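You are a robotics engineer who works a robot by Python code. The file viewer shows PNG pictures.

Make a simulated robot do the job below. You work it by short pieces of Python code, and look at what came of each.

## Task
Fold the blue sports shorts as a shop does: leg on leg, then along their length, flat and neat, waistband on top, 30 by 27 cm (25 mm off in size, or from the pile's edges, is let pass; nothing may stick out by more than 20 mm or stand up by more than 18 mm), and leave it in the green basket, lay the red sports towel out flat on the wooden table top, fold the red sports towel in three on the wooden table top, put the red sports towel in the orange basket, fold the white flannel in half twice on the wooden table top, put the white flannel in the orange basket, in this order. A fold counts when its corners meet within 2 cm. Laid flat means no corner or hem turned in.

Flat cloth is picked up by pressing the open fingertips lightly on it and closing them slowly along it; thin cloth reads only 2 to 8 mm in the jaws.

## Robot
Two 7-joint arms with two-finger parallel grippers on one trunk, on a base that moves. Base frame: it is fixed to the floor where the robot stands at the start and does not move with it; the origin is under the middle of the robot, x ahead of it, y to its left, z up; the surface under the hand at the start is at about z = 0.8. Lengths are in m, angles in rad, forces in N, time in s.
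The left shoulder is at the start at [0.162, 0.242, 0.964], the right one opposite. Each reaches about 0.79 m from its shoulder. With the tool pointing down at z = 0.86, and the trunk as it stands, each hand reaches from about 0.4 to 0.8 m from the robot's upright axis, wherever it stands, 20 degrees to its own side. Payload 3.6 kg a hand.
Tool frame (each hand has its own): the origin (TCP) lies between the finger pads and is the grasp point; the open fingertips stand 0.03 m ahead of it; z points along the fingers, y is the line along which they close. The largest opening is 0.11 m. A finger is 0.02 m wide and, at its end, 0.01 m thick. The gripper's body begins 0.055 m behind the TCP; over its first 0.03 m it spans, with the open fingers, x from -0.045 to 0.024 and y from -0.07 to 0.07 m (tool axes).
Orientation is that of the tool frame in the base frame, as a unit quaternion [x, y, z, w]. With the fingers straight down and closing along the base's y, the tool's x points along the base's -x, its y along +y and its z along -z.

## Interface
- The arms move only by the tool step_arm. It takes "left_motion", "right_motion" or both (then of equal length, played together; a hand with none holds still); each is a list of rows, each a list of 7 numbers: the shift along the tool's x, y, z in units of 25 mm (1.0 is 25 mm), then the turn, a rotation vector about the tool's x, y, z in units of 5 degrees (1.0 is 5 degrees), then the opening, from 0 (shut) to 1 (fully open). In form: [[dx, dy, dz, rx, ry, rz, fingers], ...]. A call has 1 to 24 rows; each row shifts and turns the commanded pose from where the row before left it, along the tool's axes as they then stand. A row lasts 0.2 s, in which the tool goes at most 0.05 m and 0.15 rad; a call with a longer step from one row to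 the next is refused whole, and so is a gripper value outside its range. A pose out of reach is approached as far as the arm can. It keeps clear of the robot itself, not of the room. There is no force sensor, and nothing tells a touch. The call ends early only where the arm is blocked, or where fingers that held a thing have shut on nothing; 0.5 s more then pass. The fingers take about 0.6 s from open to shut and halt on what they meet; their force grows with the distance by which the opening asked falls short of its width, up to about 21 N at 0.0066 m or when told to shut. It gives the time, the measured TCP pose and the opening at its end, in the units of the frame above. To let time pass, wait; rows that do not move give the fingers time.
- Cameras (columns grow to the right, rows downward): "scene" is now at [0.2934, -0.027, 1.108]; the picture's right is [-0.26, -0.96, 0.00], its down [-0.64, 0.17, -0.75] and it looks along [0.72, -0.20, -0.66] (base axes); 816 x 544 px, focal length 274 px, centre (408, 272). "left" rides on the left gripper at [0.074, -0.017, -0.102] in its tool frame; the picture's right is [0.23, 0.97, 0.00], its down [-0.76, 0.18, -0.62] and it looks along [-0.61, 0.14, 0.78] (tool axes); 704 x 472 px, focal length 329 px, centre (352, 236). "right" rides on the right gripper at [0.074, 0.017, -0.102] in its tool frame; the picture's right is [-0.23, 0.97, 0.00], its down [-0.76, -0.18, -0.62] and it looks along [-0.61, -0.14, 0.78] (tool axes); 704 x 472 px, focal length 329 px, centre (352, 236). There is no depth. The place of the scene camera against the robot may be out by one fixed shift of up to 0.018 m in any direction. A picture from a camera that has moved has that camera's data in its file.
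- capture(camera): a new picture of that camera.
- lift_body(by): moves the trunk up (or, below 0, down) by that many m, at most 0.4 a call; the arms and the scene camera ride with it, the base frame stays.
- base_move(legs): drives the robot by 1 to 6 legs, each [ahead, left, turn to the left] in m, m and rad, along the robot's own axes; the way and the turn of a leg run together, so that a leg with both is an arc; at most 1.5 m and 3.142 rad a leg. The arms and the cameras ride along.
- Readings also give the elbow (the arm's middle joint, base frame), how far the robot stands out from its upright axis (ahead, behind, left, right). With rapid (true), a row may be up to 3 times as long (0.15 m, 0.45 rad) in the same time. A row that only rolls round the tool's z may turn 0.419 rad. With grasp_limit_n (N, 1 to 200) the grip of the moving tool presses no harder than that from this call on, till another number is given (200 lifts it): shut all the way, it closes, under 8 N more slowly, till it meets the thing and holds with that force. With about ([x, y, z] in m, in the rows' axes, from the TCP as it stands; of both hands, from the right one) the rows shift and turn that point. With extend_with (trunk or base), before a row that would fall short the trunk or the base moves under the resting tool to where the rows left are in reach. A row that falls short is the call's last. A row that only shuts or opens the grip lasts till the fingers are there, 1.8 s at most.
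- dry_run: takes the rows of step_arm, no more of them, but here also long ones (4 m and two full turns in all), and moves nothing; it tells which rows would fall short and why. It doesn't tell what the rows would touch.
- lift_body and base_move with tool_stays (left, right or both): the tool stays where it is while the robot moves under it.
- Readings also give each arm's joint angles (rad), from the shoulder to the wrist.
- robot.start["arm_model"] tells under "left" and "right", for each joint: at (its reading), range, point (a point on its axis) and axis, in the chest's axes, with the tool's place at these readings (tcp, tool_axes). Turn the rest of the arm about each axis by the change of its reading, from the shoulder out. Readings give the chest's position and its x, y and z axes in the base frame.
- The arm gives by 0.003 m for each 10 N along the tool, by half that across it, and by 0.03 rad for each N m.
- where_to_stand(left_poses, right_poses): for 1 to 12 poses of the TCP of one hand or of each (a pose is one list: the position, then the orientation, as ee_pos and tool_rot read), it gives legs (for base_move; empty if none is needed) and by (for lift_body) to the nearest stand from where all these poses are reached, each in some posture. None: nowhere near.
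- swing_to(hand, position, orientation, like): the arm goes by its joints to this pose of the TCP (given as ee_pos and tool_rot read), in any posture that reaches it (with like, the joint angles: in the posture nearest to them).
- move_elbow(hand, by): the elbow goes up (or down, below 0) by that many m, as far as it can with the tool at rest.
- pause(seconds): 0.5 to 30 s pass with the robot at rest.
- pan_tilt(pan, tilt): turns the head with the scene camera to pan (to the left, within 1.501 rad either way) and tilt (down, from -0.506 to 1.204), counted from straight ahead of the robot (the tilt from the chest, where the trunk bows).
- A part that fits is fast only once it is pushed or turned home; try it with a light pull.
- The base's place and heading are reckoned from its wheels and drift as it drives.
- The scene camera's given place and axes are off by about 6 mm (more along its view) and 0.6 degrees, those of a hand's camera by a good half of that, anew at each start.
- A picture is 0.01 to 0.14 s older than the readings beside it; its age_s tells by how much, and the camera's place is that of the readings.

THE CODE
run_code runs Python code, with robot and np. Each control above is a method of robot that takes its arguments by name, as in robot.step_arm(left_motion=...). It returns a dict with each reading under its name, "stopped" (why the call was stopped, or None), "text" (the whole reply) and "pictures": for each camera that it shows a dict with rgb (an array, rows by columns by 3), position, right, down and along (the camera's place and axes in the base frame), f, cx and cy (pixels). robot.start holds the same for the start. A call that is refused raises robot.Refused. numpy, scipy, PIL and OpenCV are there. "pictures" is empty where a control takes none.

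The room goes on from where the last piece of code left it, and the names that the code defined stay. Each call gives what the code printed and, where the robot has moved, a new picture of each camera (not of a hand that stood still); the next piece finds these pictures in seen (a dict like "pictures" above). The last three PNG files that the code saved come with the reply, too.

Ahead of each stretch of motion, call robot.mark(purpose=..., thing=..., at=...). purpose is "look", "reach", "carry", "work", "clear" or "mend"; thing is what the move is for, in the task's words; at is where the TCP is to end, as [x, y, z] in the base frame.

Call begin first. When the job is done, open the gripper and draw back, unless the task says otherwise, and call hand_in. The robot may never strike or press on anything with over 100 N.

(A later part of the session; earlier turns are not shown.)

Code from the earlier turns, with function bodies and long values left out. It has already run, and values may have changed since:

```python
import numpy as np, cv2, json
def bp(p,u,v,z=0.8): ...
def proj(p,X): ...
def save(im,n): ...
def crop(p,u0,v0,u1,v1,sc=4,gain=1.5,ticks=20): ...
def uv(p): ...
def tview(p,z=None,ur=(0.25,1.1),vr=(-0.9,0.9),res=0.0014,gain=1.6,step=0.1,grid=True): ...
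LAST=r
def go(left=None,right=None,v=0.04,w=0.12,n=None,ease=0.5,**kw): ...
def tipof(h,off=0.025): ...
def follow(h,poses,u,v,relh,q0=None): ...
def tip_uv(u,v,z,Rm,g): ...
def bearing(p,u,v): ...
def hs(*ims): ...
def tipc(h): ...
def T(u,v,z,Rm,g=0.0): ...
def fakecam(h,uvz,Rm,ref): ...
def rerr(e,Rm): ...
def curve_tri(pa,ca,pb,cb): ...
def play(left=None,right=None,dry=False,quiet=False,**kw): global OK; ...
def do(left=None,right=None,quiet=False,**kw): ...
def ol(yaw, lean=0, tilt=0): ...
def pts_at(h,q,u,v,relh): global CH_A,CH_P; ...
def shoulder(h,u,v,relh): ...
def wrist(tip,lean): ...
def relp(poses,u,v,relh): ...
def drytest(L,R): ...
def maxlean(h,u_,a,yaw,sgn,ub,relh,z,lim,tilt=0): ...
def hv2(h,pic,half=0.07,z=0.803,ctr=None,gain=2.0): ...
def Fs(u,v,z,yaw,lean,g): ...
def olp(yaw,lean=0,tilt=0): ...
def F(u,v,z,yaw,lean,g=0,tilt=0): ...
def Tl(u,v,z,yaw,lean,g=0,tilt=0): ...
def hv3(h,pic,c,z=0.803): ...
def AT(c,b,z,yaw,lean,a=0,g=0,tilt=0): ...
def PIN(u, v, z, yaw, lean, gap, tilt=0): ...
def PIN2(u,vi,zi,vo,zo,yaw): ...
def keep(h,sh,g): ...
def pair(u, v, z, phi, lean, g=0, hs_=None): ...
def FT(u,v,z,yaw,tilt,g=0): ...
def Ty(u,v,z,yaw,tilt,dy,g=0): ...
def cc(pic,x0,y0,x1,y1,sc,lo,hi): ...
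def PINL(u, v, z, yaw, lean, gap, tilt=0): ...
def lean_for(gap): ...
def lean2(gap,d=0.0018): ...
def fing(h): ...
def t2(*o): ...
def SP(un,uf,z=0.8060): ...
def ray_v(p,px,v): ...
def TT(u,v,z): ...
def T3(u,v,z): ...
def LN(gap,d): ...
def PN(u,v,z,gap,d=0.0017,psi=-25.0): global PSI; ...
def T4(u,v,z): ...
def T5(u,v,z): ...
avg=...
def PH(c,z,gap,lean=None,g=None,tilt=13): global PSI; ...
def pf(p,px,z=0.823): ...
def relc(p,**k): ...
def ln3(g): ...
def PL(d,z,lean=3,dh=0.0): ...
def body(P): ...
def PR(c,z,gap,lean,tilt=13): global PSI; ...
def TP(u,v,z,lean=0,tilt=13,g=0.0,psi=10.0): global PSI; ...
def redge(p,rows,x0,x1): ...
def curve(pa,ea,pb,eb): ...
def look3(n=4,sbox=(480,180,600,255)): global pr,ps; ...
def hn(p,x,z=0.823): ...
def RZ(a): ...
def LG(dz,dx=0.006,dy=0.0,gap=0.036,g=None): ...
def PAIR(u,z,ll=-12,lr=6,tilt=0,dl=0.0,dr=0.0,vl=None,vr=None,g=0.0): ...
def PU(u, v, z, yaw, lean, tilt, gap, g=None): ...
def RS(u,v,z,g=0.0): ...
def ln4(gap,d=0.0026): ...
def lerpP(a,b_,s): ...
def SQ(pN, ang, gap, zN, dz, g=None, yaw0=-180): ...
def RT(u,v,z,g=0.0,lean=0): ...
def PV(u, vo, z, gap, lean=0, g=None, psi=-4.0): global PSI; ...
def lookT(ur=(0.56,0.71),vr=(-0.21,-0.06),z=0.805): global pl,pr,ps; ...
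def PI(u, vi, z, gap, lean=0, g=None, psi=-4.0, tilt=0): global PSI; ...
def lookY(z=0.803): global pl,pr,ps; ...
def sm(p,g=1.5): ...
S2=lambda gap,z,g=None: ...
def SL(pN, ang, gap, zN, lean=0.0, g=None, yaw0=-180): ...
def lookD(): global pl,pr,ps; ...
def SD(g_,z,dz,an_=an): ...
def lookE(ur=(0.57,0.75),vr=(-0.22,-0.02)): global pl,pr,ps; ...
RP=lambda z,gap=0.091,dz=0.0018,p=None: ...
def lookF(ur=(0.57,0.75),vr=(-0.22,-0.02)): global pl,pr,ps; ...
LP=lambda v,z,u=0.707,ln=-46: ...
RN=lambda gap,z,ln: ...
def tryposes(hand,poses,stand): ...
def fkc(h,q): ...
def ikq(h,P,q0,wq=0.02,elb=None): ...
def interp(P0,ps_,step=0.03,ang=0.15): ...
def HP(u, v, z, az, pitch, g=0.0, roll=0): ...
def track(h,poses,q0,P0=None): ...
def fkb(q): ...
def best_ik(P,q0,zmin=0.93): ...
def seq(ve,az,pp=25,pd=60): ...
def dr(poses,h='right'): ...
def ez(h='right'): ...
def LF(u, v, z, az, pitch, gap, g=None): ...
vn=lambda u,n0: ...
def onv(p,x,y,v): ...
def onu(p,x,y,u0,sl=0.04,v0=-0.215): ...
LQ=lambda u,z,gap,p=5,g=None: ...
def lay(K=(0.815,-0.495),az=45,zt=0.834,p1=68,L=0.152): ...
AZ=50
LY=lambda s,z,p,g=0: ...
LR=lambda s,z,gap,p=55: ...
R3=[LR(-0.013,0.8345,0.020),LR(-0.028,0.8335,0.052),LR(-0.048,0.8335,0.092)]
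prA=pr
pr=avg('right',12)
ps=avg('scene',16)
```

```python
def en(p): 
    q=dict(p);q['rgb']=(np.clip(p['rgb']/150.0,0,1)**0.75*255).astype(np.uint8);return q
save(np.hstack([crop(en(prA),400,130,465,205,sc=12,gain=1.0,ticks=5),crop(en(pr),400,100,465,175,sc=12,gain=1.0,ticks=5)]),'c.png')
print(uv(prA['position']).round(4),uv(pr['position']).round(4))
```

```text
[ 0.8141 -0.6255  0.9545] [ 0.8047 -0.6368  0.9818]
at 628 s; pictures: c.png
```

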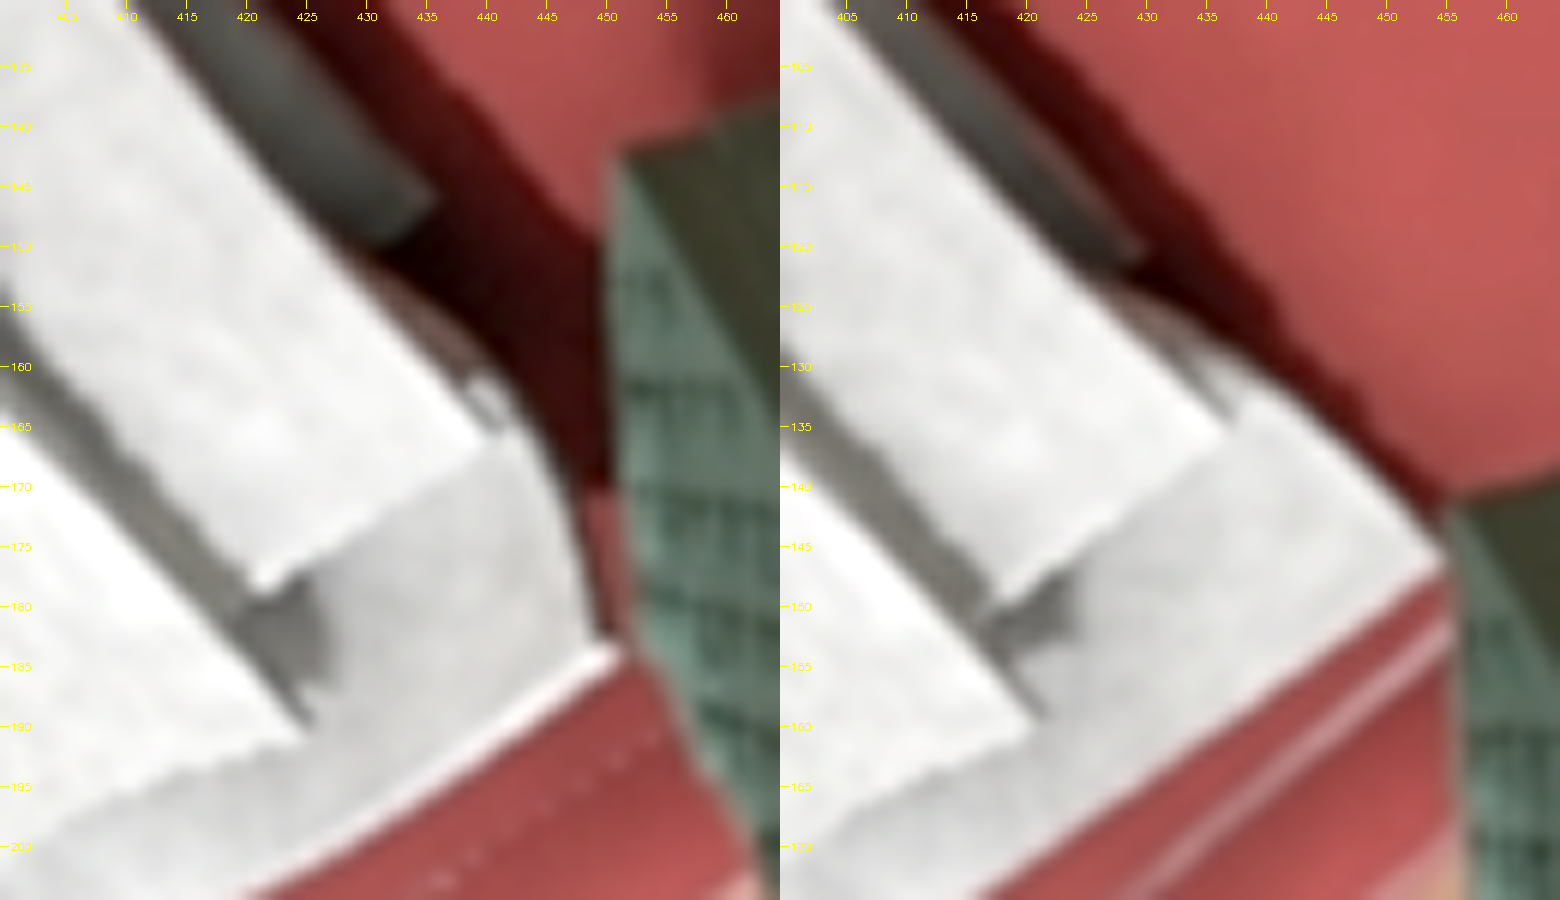

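```python
prB=pr
for az,p in[(90,90),(90,80),(80,80),(70,85)]:
    S=[HP(0.812,-0.515,0.885,az,p,0.9),HP(0.815,-0.445,0.86,az,p,0.9),HP(0.815,-0.445,0.826,az,p,0.9)]
    print(az,p,dr(S))
    res,_=track('right',S,LAST['right_joint angles']);[print('  ',r) for r in res]
```

```text
90 90 right hand would fall short: row 2, 3 (row 2: joint 1, 2 at its end (1 is at the shoulder); short by 0.05 m and 0.0 rad; another posture of the arm reaches the last pose; with extend_with the robot looks for a place from which the rows are in reach)
   ([-1.1, 2.52, 0.7, 1.16, -1.36, 1.24, -0.07], np.float64(7.1), np.float64(1.7), [0.54, -0.56, 1.23])
   ([-1.1, 2.52, 0.75, 1.37, -1.45, 1.08, 0.23], np.float64(26.7), np.float64(6.0), [0.54, -0.56, 1.23])
   ([-1.1, 2.52, 0.67, 1.42, -1.4, 0.93, 0.29], np.float64(39.2), np.float64(8.0), [0.54, -0.56, 1.23])
90 80 right hand would fall short: row 2, 3 (row 2: joint 1, 2 at its end (1 is at the shoulder); short by 0.038 m and 0.0 rad; another posture of the arm reaches the last pose; with extend_with the robot looks for a place from which the rows are in reach)
   ([-1.1, 2.52, 0.61, 1.07, -1.04, 1.21, -0.3], np.float64(5.7), np.float64(1.4), [0.54, -0.57, 1.23])
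   ([-1.1, 2.52, 0.68, 1.29, -1.15, 1.01, 0.02], np.float64(21.1), np.float64(4.6), [0.54, -0.56, 1.23])
   ([-1.1, 2.52, 0.6, 1.35, -1.08, 0.85, 0.06], np.float64(34.0), np.float64(6.7), [0.54, -0.57, 1.23])
80 80 right hand would fall short: row 2, 3 (row 2: joint 1, 2 at its end (1 is at the shoulder); short by 0.022 m and 0.0 rad; another posture of the arm reaches the last pose; with extend_with the robot looks for a place from which the rows are in reach)
   ([-1.1, 2.52, 0.6, 1.08, -1.04, 1.19, -0.11], np.float64(2.2), np.float64(0.5), [0.54, -0.57, 1.23])
   ([-1.1, 2.52, 0.68, 1.3, -1.16, 0.99, 0.21], np.float64(18.0), np.float64(3.9), [0.54, -0.56, 1.23])
   ([-1.1, 2.52, 0.6, 1.36, -1.09, 0.83, 0.26], np.float64(31.1), np.float64(5.9), [0.54, -0.57, 1.23])
70 85 right hand would fall short: row 2, 3 (row 2: joint 1, 2 at its end (1 is at the shoulder); short by 0.026 m and 0.0 rad; another posture of the arm reaches the last pose; with extend_with the robot looks for a place from which the rows are in reach)
   ([-1.1, 2.52, 0.66, 1.12, -1.21, 1.2, 0.19], np.float64(2.5), np.float64(0.6), [0.54, -0.56, 1.23])
   ([-1.1, 2.52, 0.72, 1.34, -1.32, 1.02, 0.51], np.float64(20.5), np.float64(4.5), [0.54, -0.56, 1.23])
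   ([-1.1, 2.52, 0.63, 1.39, -1.27, 0.86, 0.56], np.float64(33.4), np.float64(6.5), [0.54, -0.56, 1.23])
at 628 s; pictures: scene
```

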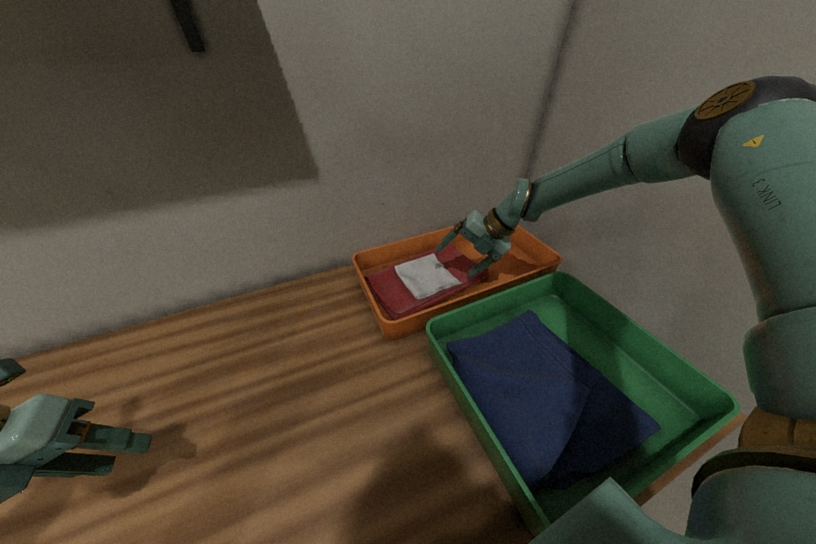

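```python
Pm=HP(0.812,-0.512,0.905,78,78,0.9)
print(dr([Pm]))
do(right=[Pm],v=0.02,w=0.1)
pr=avg('right',12); ps=avg('scene',16); prC=pr
save(crop(pr,150,0,580,290,sc=3.4,gain=1.5),'r.png')
save(tview(pr,0.826,(0.76,0.95),(-0.58,-0.37),res=0.0002,step=0.01,gain=1.5),'t.png')
print(uv(pr['position']).round(4))
```

```text
every row is in reach
left uv [0.6398 0.1007 0.9428] err mm [ 0.  -0.1  0.2] rot err [0. 0. 0.] gap 0.0458 q [1.31, 1.19, -1.22, 2.05, -1.94, 1.57, 0.25] elbow [0.43 0.37 1.12]
right uv [ 0.8104 -0.5189  0.9347] err mm [-0.3 -0.8  0.4] rot err [ 0.2  0.  -0.2] gap 0.0986 q [-1.01, 2.56, 0.45, 1.09, -0.83, 1.17, -0.16] elbow [ 0.54 -0.56  1.25]
t 630.3 base uv [ 0.2086 -0.1505] rel heading -0.55 chest z 1.1699 stopped None
[ 0.8734 -0.5689  1.0261]
at 630 s; pictures: scene, right, r.png, t.png
```

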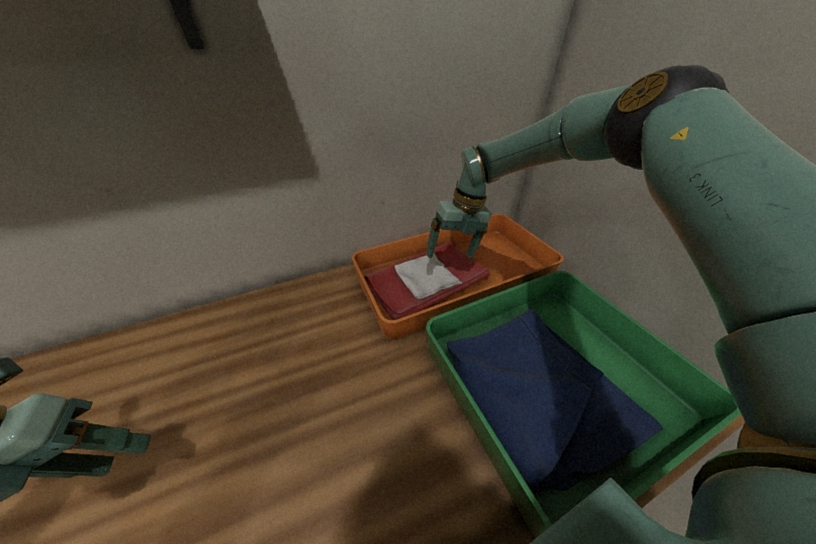

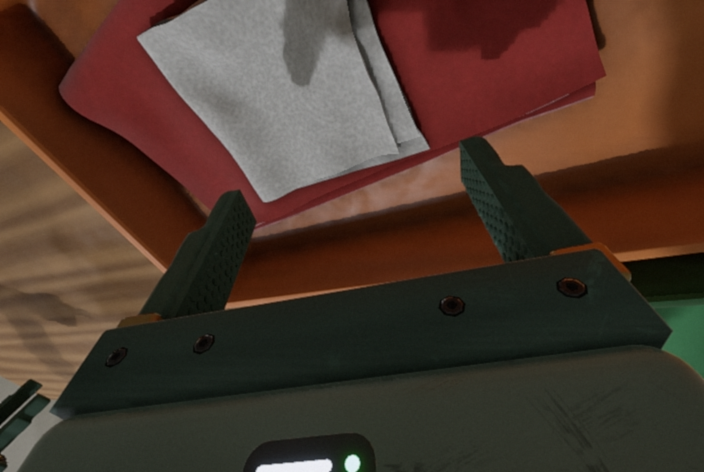

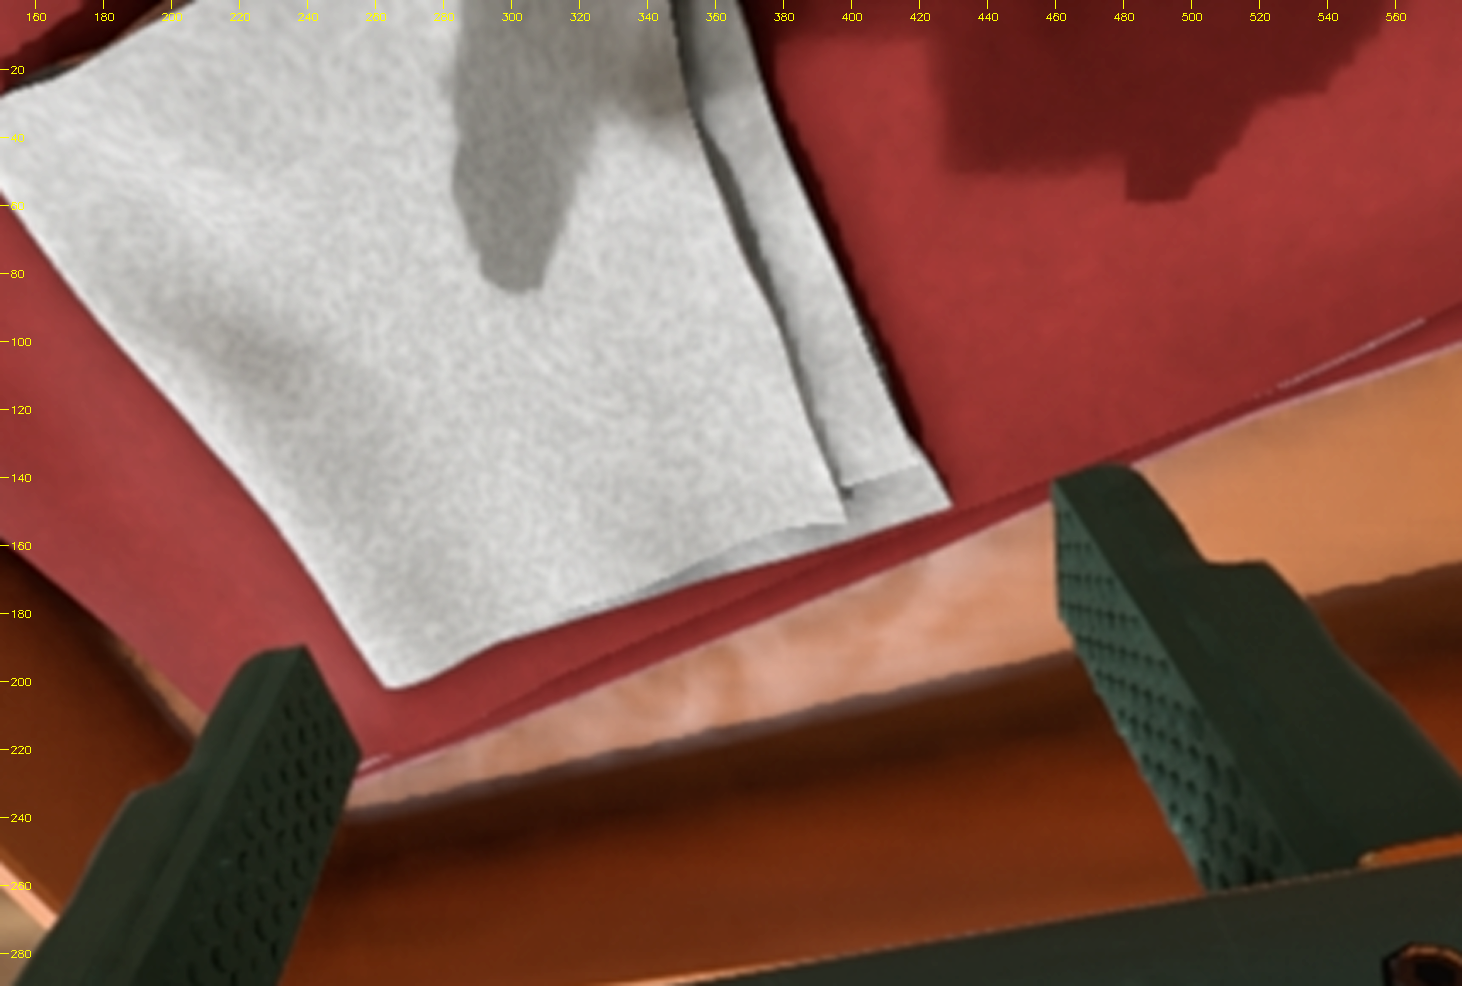

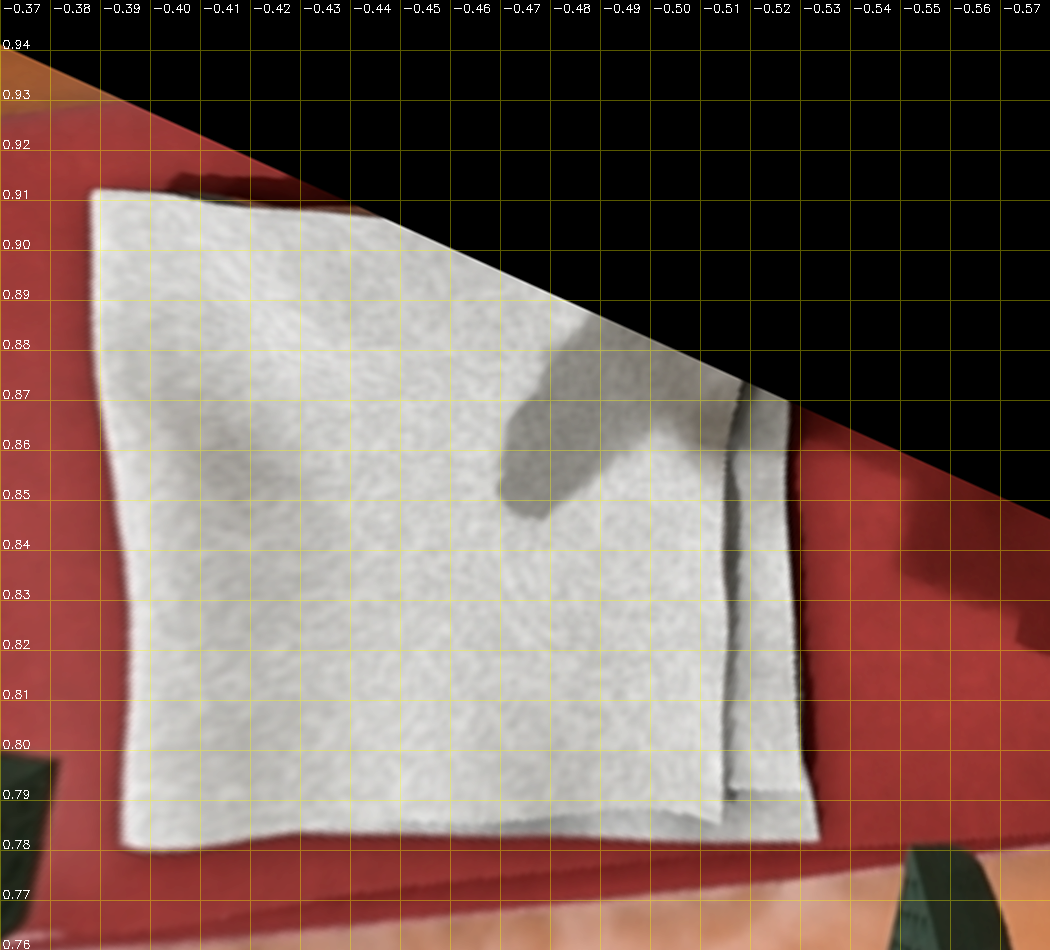

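```python
save(np.hstack([crop(en(prB),400,100,465,175,sc=12,gain=1.0,ticks=5),crop(en(prC),378,100,443,175,sc=12,gain=1.0,ticks=5)]),'c.png')
X={}
for n,a,b in [('second',(455.5,146.3),(429.8,148.2)),('third',(437.3,135.2),(420.3,136.3)),('top',(421.3,160.2),(398.3,153.3))]:
    X[n]=t2((prB,*a),(prC,*b));print(n,X[n])
for z in (0.821,0.823,0.825,0.827): print('bottom',uv(bp(prB,430,120.5,z)).round(4),uv(bp(prA,435.7,146,z)).round(4),proj(prC,bp(prB,430,120.5,z)).round(1))
```

```text
second (array([ 0.7842, -0.5347,  0.8274]), [array([-0.1,  2.3]), array([ 0.6, -1.8])])
third (array([ 0.7947, -0.5321,  0.8294]), [array([-0.1,  2.8]), array([ 0.7, -2.3])])
top (array([ 0.7901, -0.5164,  0.8327]), [array([-0.1,  2.7]), array([ 0.6, -2.3])])
bottom [ 0.8039 -0.5301  0.821 ] [ 0.803  -0.5303  0.821 ] [414. 116.]
bottom [ 0.8039 -0.5314  0.823 ] [ 0.8032 -0.5318  0.823 ] [415.8 116.5]
bottom [ 0.8039 -0.5327  0.825 ] [ 0.8034 -0.5332  0.825 ] [417.7 117. ]
bottom [ 0.8039 -0.534   0.827 ] [ 0.8035 -0.5346  0.827 ] [419.6 117.5]
at 630 s; pictures: c.png
```

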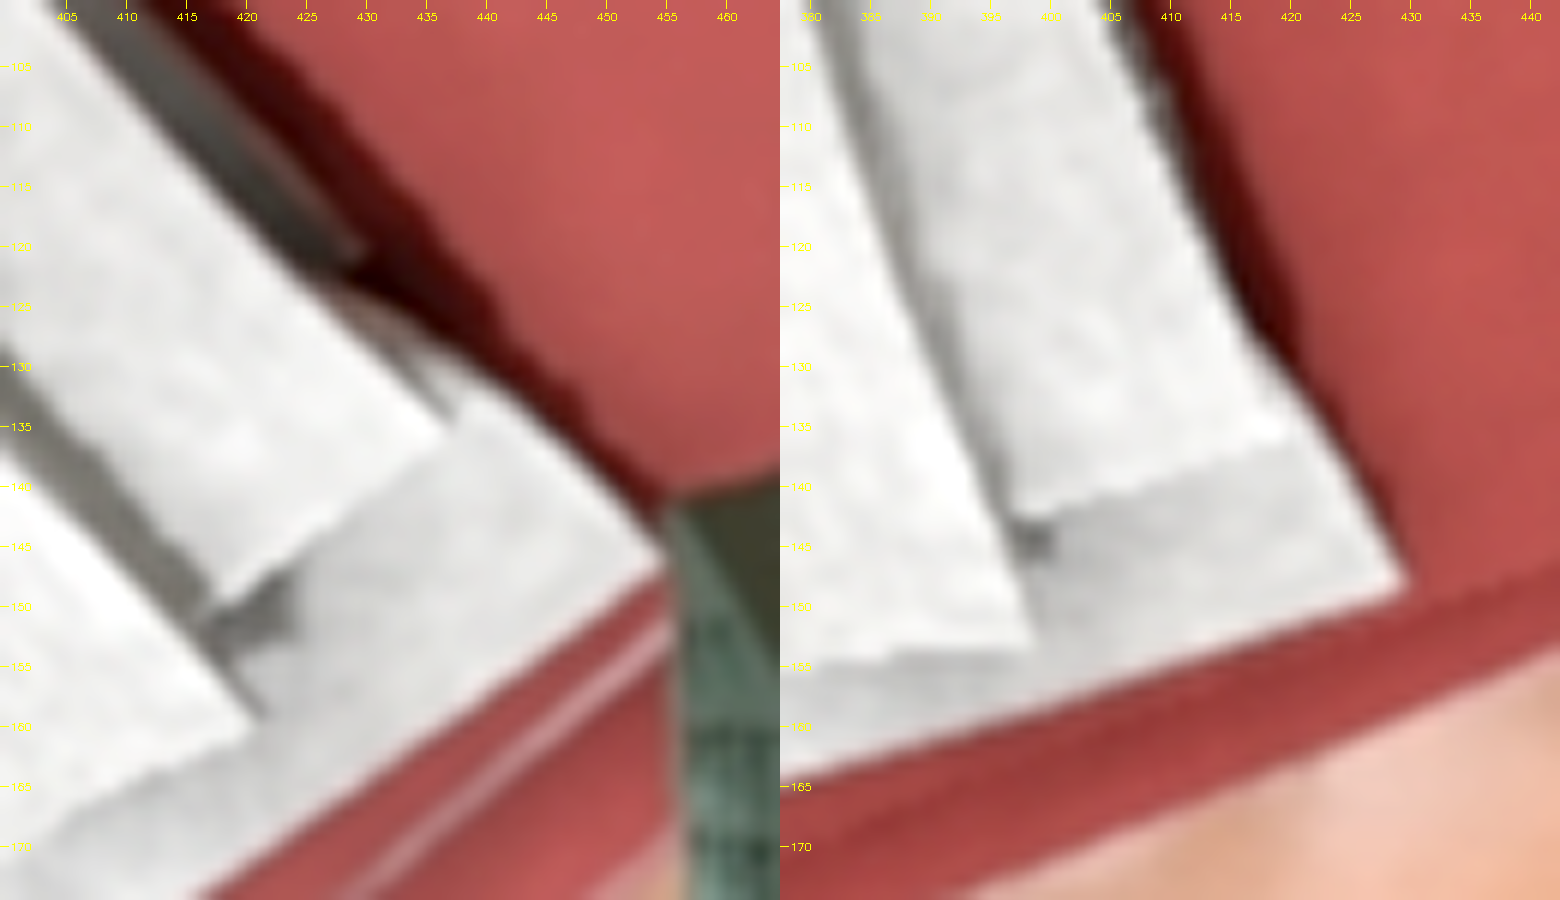

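```python
prC=avg('right',40)
q=dict(prC);q['rgb']=(np.clip(prC['rgb']/150.0,0,1)**0.55*255).astype(np.uint8)
g=dict(prC);g['rgb']=np.repeat((np.clip(prC['rgb'][...,1:2]/120.0,0,1)**0.5*255).astype(np.uint8),3,2)
save(np.hstack([crop(q,385,70,440,155,sc=12,gain=1.0,ticks=5),crop(g,385,70,440,155,sc=12,gain=1.0,ticks=5)]),'c.png')
for n,a,b,z in [('second',(455.5,146.3),(429.8,148.2),0.8274),('third',(437.3,135.2),(420.3,136.3),0.8294),('top',(421.3,160.2),(398.3,153.3),0.8327)]:
    print(n,(np.array(b)-proj(prC,bp(prB,*a,z))).round(1))
```

```text
second [-1.6  3.6]
third [-2.   4.5]
top [-1.9  4.5]
at 630 s; pictures: c.png
```

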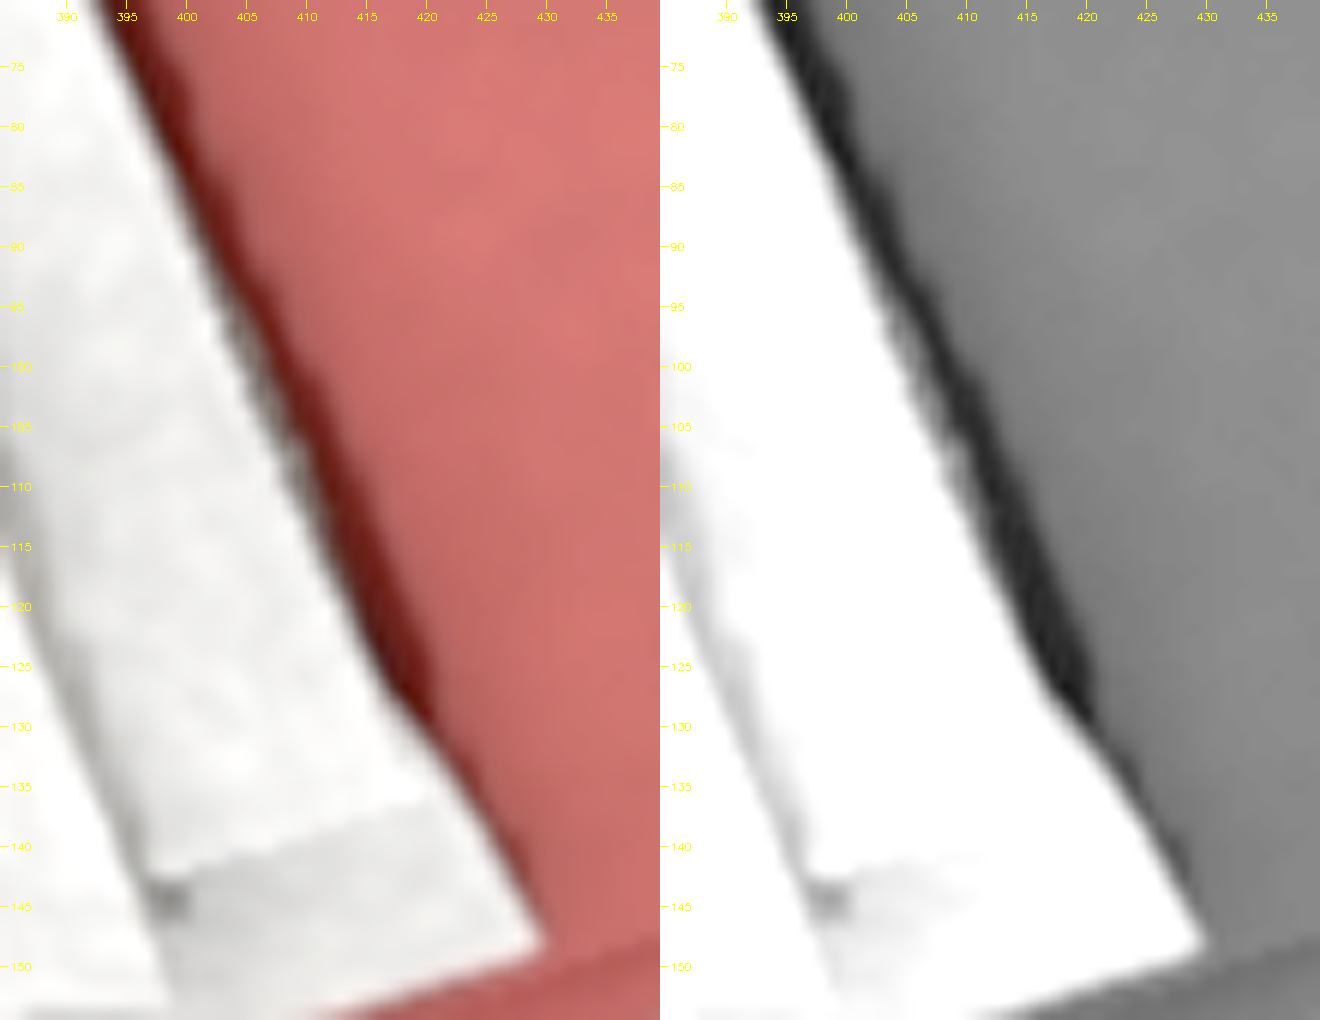

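```python
SK=lambda u,v,z: HP(u,v,z,72,58,0.0)
S=[SK(0.820,-0.486,0.837),SK(0.820,-0.486,0.827),SK(0.824,-0.497,0.826)]
print(dr(S))
for P_ in S[2:]:print(body(P_).min(0).round(3))
res,_=track('right',S,LAST['right_joint angles']);[print('  ',r) for r in res]
```

```text
right hand would fall short: row 1, 2, 3 (row 1: joint 1, 2 at its end (1 is at the shoulder); short by 0.017 m and 0.087 rad; another posture of the arm reaches the last pose; with extend_with the robot looks for a place from which the rows are in reach)
[ 0.744 -0.619  0.861]
   ([-1.1, 2.52, 0.31, 1.18, -0.13, 0.85, -0.47], np.float64(16.9), np.float64(3.4), [0.54, -0.57, 1.22])
   ([-1.1, 2.52, 0.3, 1.2, -0.09, 0.8, -0.48], np.float64(21.5), np.float64(4.2), [0.54, -0.57, 1.22])
   ([-1.1, 2.52, 0.28, 1.18, -0.07, 0.82, -0.51], np.float64(24.4), np.float64(4.8), [0.54, -0.57, 1.22])
at 630 s; pictures: scene
```

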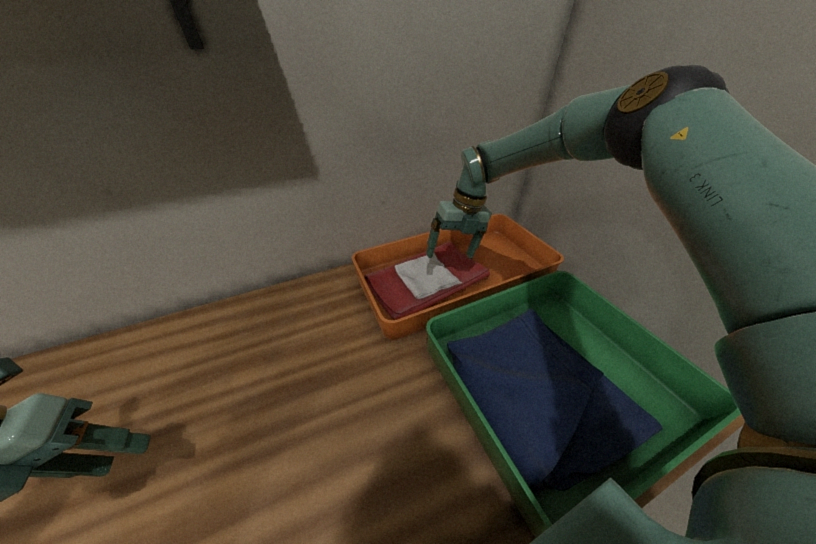

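```python
for az,p in[(50,55),(45,55),(40,58),(55,58),(45,62),(35,60),(30,62)]:
    S=[HP(0.818,-0.490,0.87,az,p,0.3),HP(0.818,-0.490,0.837,az,p),HP(0.818,-0.490,0.827,az,p),HP(0.822,-0.501,0.826,az,p)]
    res,_=track('right',S,LAST['right_joint angles'])
    b=np.array([uv(S[-1][0]+S[-1][1]@np.array([x,0.07,z])) for x in(-0.024,) for z in(-0.055,-0.085)])
    print(az,p,dr(S)[:110],res[-1][:3],b.round(3).tolist())
```

```text
50 55 every row is in reach ([-1.1, 2.52, 0.22, 1.26, 0.28, 0.6, -0.39], np.float64(4.0), np.float64(0.6)) [[0.735, -0.567, 0.855], [0.724, -0.58, 0.88]]
45 55 every row is in reach ([-1.1, 2.5, 0.24, 1.29, 0.29, 0.52, -0.31], np.float64(0.1), np.float64(0.0)) [[0.73, -0.559, 0.855], [0.718, -0.571, 0.88]]
40 58 every row is in reach ([-1.1, 2.45, 0.36, 1.34, -0.12, 0.41, 0.16], np.float64(0.1), np.float64(0.0)) [[0.727, -0.55, 0.861], [0.714, -0.56, 0.886]]
55 58 every row is in reach ([-1.1, 2.52, 0.26, 1.23, 0.07, 0.65, -0.31], np.float64(8.0), np.float64(1.3)) [[0.742, -0.573, 0.861], [0.733, -0.586, 0.886]]
45 62 every row is in reach ([-1.1, 2.52, 0.31, 1.27, -0.15, 0.54, 0.11], np.float64(0.1), np.float64(0.0)) [[0.733, -0.556, 0.868], [0.723, -0.566, 0.895]]
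35 60 every row is in reach ([-1.1, 2.42, 0.42, 1.37, -0.47, 0.36, 0.58], np.float64(0.0), np.float64(0.0)) [[0.724, -0.54, 0.865], [0.711, -0.549, 0.891]]
30 62 every row is in reach ([-1.08, 2.46, 0.39, 1.4, -0.6, 0.33, 0.84], np.float64(0.0), np.float64(0.0)) [[0.722, -0.531, 0.868], [0.71, -0.538, 0.895]]
at 630 s; pictures: scene
```

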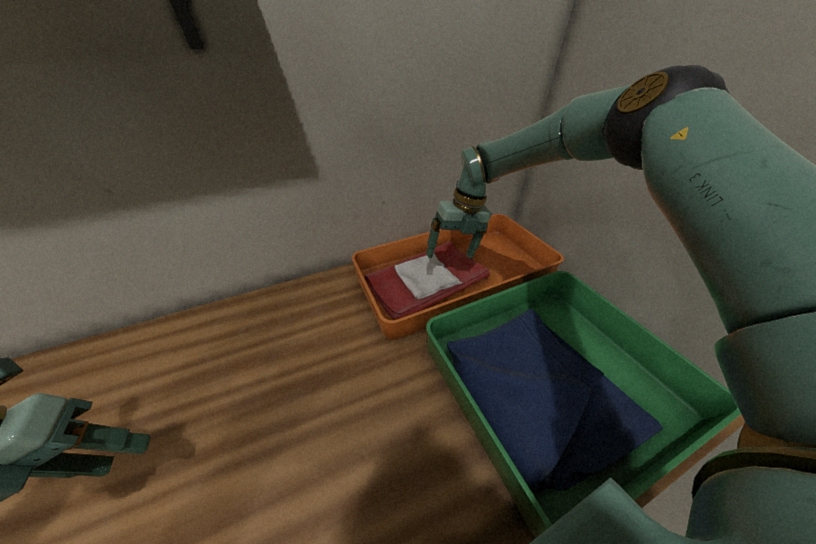

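```python
SK=lambda u,v,z: HP(u,v,z,46,62,0.0)
robot.mark(purpose='mend',thing='white flannel',at=SK(0.824,-0.497,0.829)[0].tolist())
do(right=[HP(0.817,-0.495,0.868,52,65,0.2),SK(0.820,-0.488,0.837)],v=0.02,w=0.12);print(ez())
pr=avg('right',10); s0=pr
save(crop(en(pr),280,60,540,260,sc=6,gain=1.0,ticks=10),'r.png')
```

```text
left uv [0.6397 0.1006 0.9427] err mm [-0.  -0.2  0.1] rot err [0. 0. 0.] gap 0.0458 q [1.31, 1.19, -1.22, 2.05, -1.94, 1.57, 0.25] elbow [0.43 0.37 1.12]
right uv [ 0.8097 -0.4976  0.8632] err mm [-0.6  0.5 -0.3] rot err [ 0.   0.2 -0.1] gap 0.0 q [-1.11, 2.42, 0.5, 1.32, -0.58, 0.56, 0.41] elbow [ 0.52 -0.59  1.21]
t 632.0 base uv [ 0.2086 -0.1505] rel heading -0.55 chest z 1.1699 stopped None
(array([-0.6,  0.5, -0.3]), array([ 0.8194, -0.4875,  0.8367]))
at 632 s; pictures: scene, right, r.png
```

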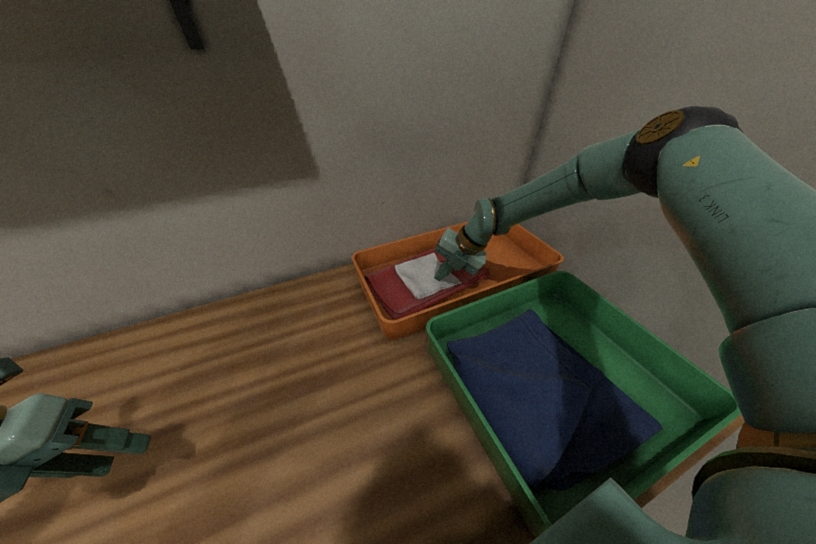

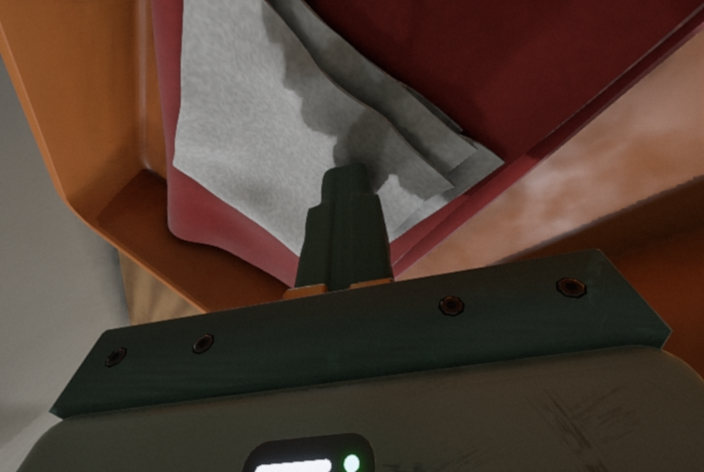

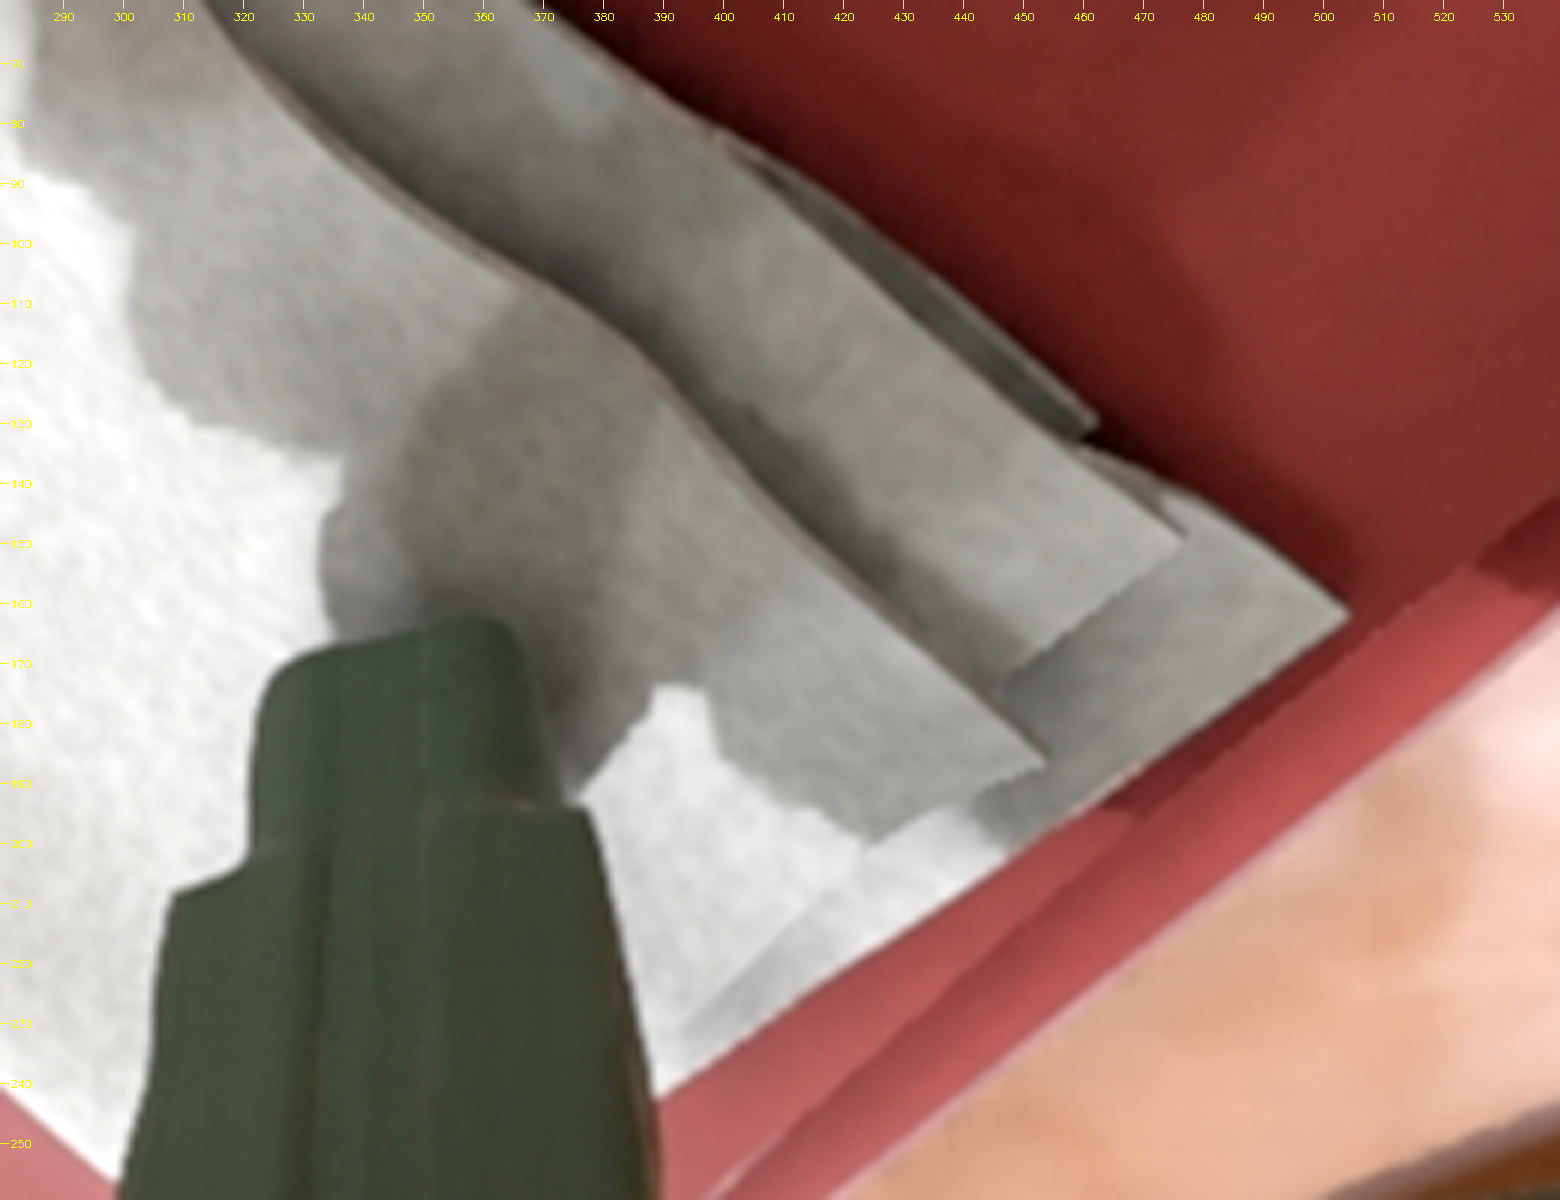

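```python
ZC=dict(second=0.8274,third=0.8294,top=0.8327,bottom=0.8235)
def rep(p,px,z=ZC):
    Xs={n:uv(bp(p,*px[n],z[n])) for n in px}
    print({n:x.round(4).tolist() for n,x in Xs.items()})
    for a,b in[('top','bottom'),('second','bottom'),('top','second'),('top','third'),('second','third')]:
        d=(Xs[a]-Xs[b])*1000;print(a,b,d.round(1),round(np.linalg.norm(d),1))
    return Xs
X0=rep(s0,dict(second=(504.5,162),third=(477,149),top=(453.8,186.3),bottom=(462.5,129.7)))
go(right=[SK(0.820,-0.488,0.8315),SK(0.8212,-0.4915,0.8295)],v=0.003,quiet=True);print(ez())
pr=avg('right',10); s1=pr
save(crop(en(pr),280,60,540,260,sc=6,gain=1.0,ticks=10),'r.png')
tv=lambda p: tview(p,0.829,(0.77,0.87),(-0.55,-0.47),res=0.000125,step=0.01,gain=1.9)
save(np.hstack([tv(s0),tv(s1)]),'t.png')
```

```text
{'second': [0.785, -0.5362, 0.8274], 'third': [0.7954, -0.5339, 0.8294], 'top': [0.7908, -0.5187, 0.8327], 'bottom': [0.8031, -0.5325, 0.8235]}
top bottom [-12.3  13.8   9.2] 20.7
second bottom [-18.1  -3.6   3.9] 18.9
top second [ 5.8 17.5  5.3] 19.2
top third [-4.6 15.2  3.3] 16.2
second third [-10.4  -2.3  -2. ] 10.9
(array([ 0.1, -0. ,  0.3]), array([ 0.8213, -0.4915,  0.8298]))
at 633 s; pictures: scene, right, r.png, t.png
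```

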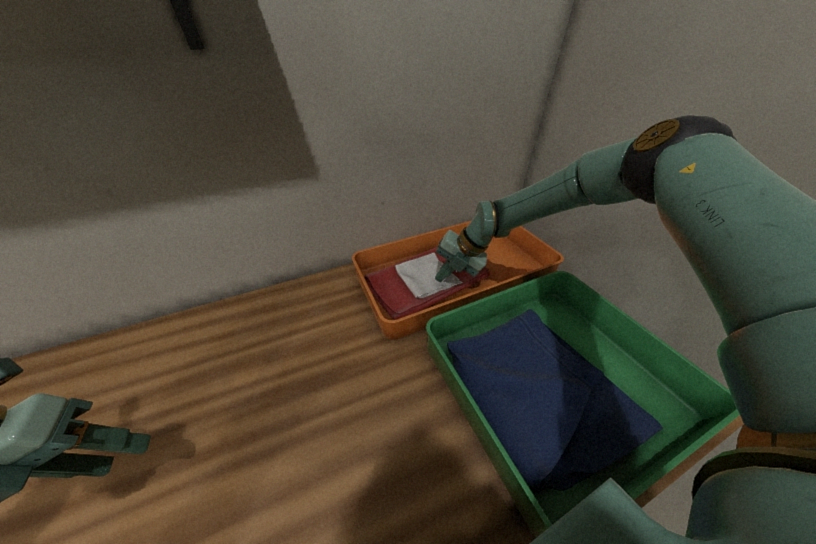

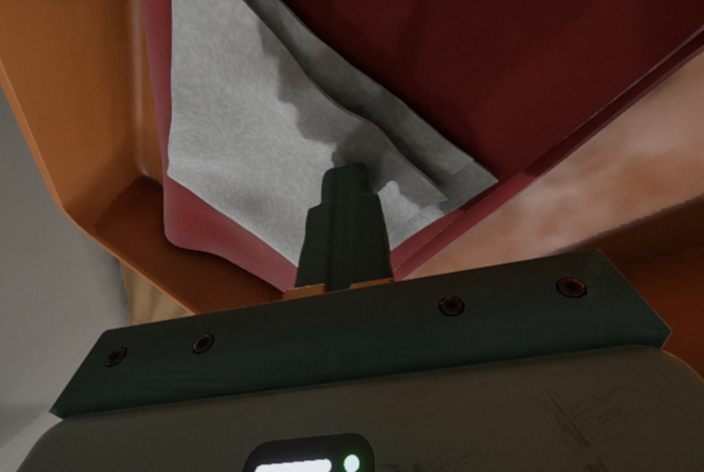

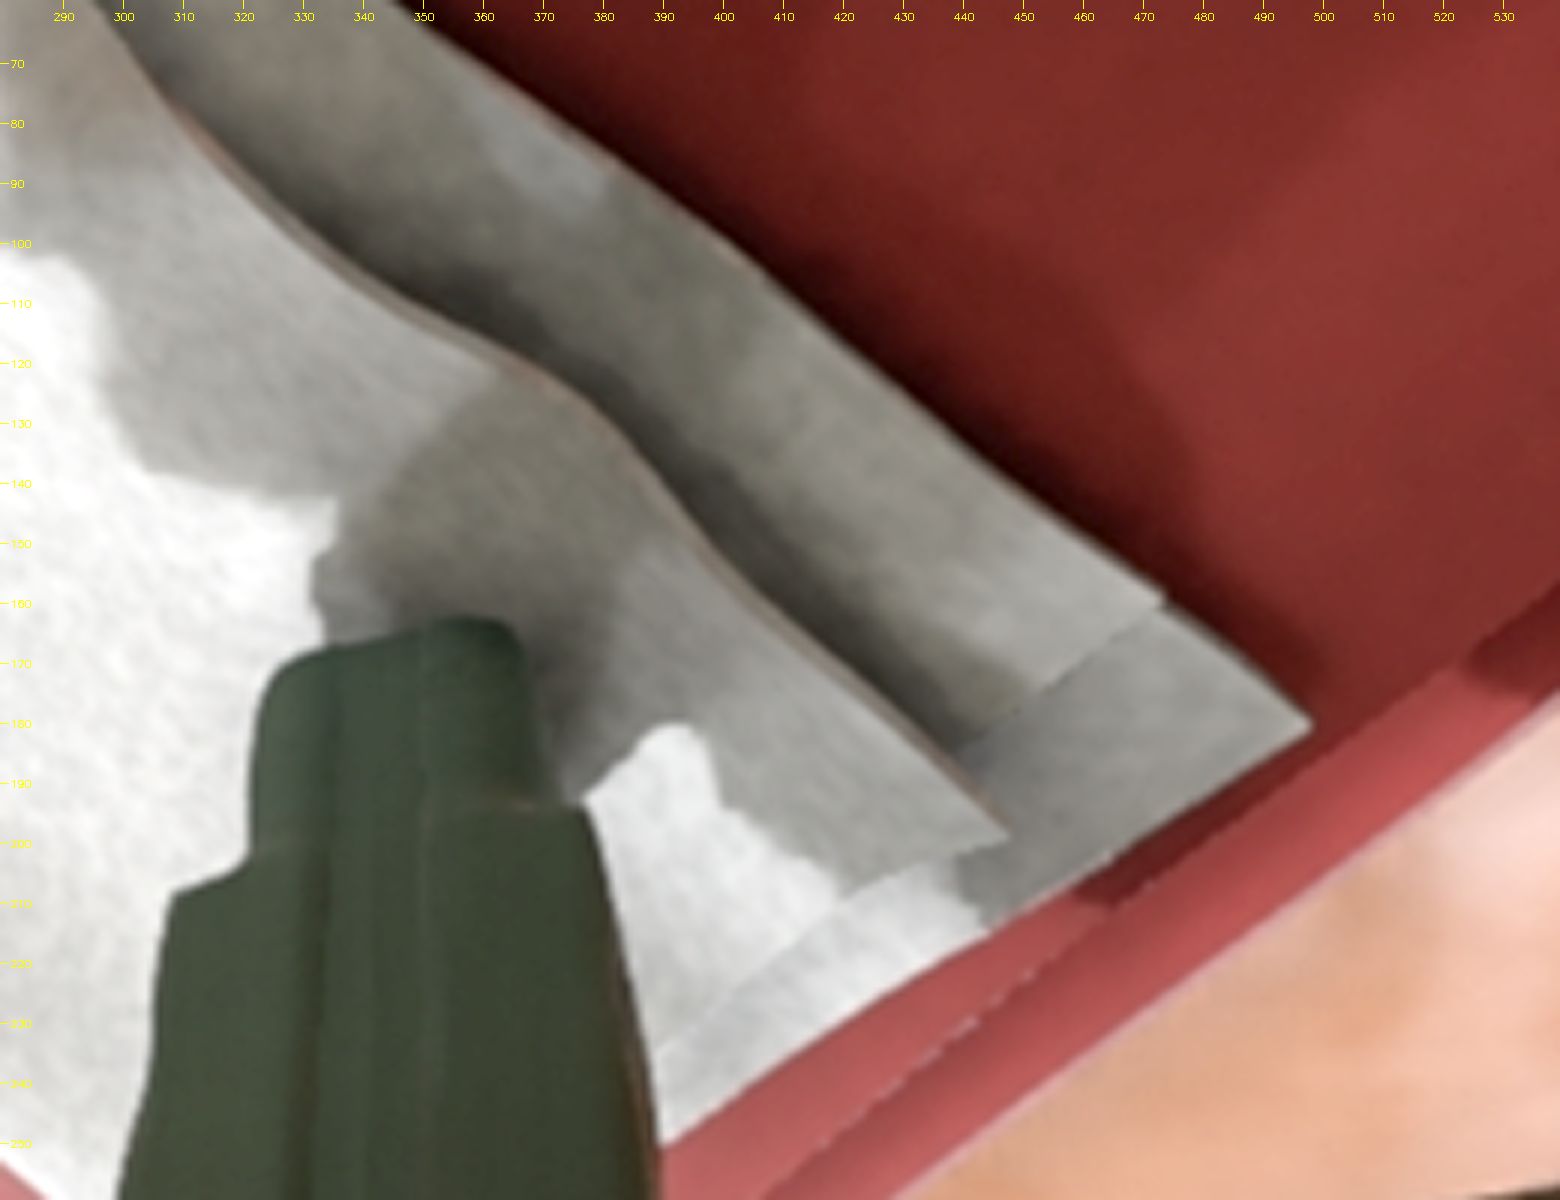

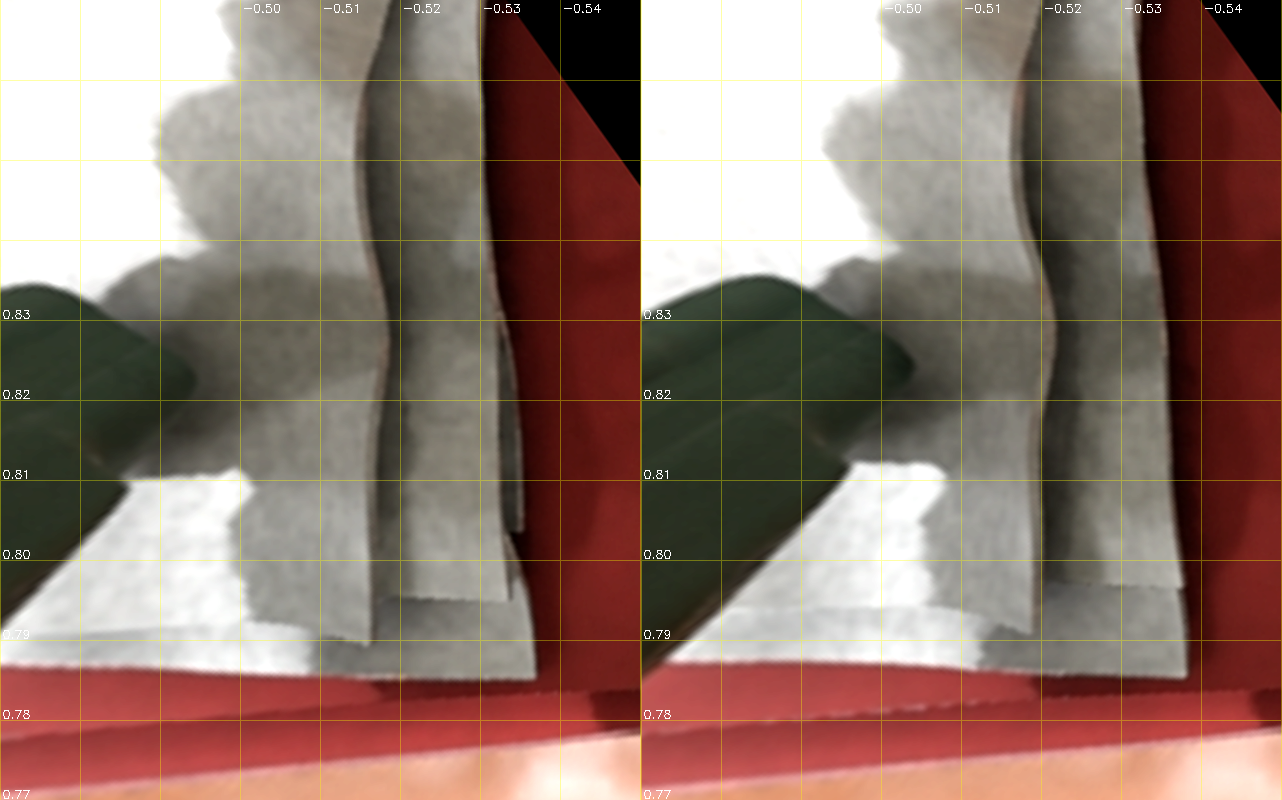

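```python
go(right=[SK(0.8235,-0.4970,0.8295)],v=0.003,quiet=True);print(ez())
s2=avg('right',10)
save(crop(en(s2),280,60,540,260,sc=6,gain=1.0,ticks=10),'r.png')
save(np.hstack([tv(s1),tv(s2)]),'t.png')
```

```text
(array([0. , 0.3, 0.2]), array([ 0.8235, -0.4967,  0.8297]))
at 634 s; pictures: scene, right, r.png, t.png
```

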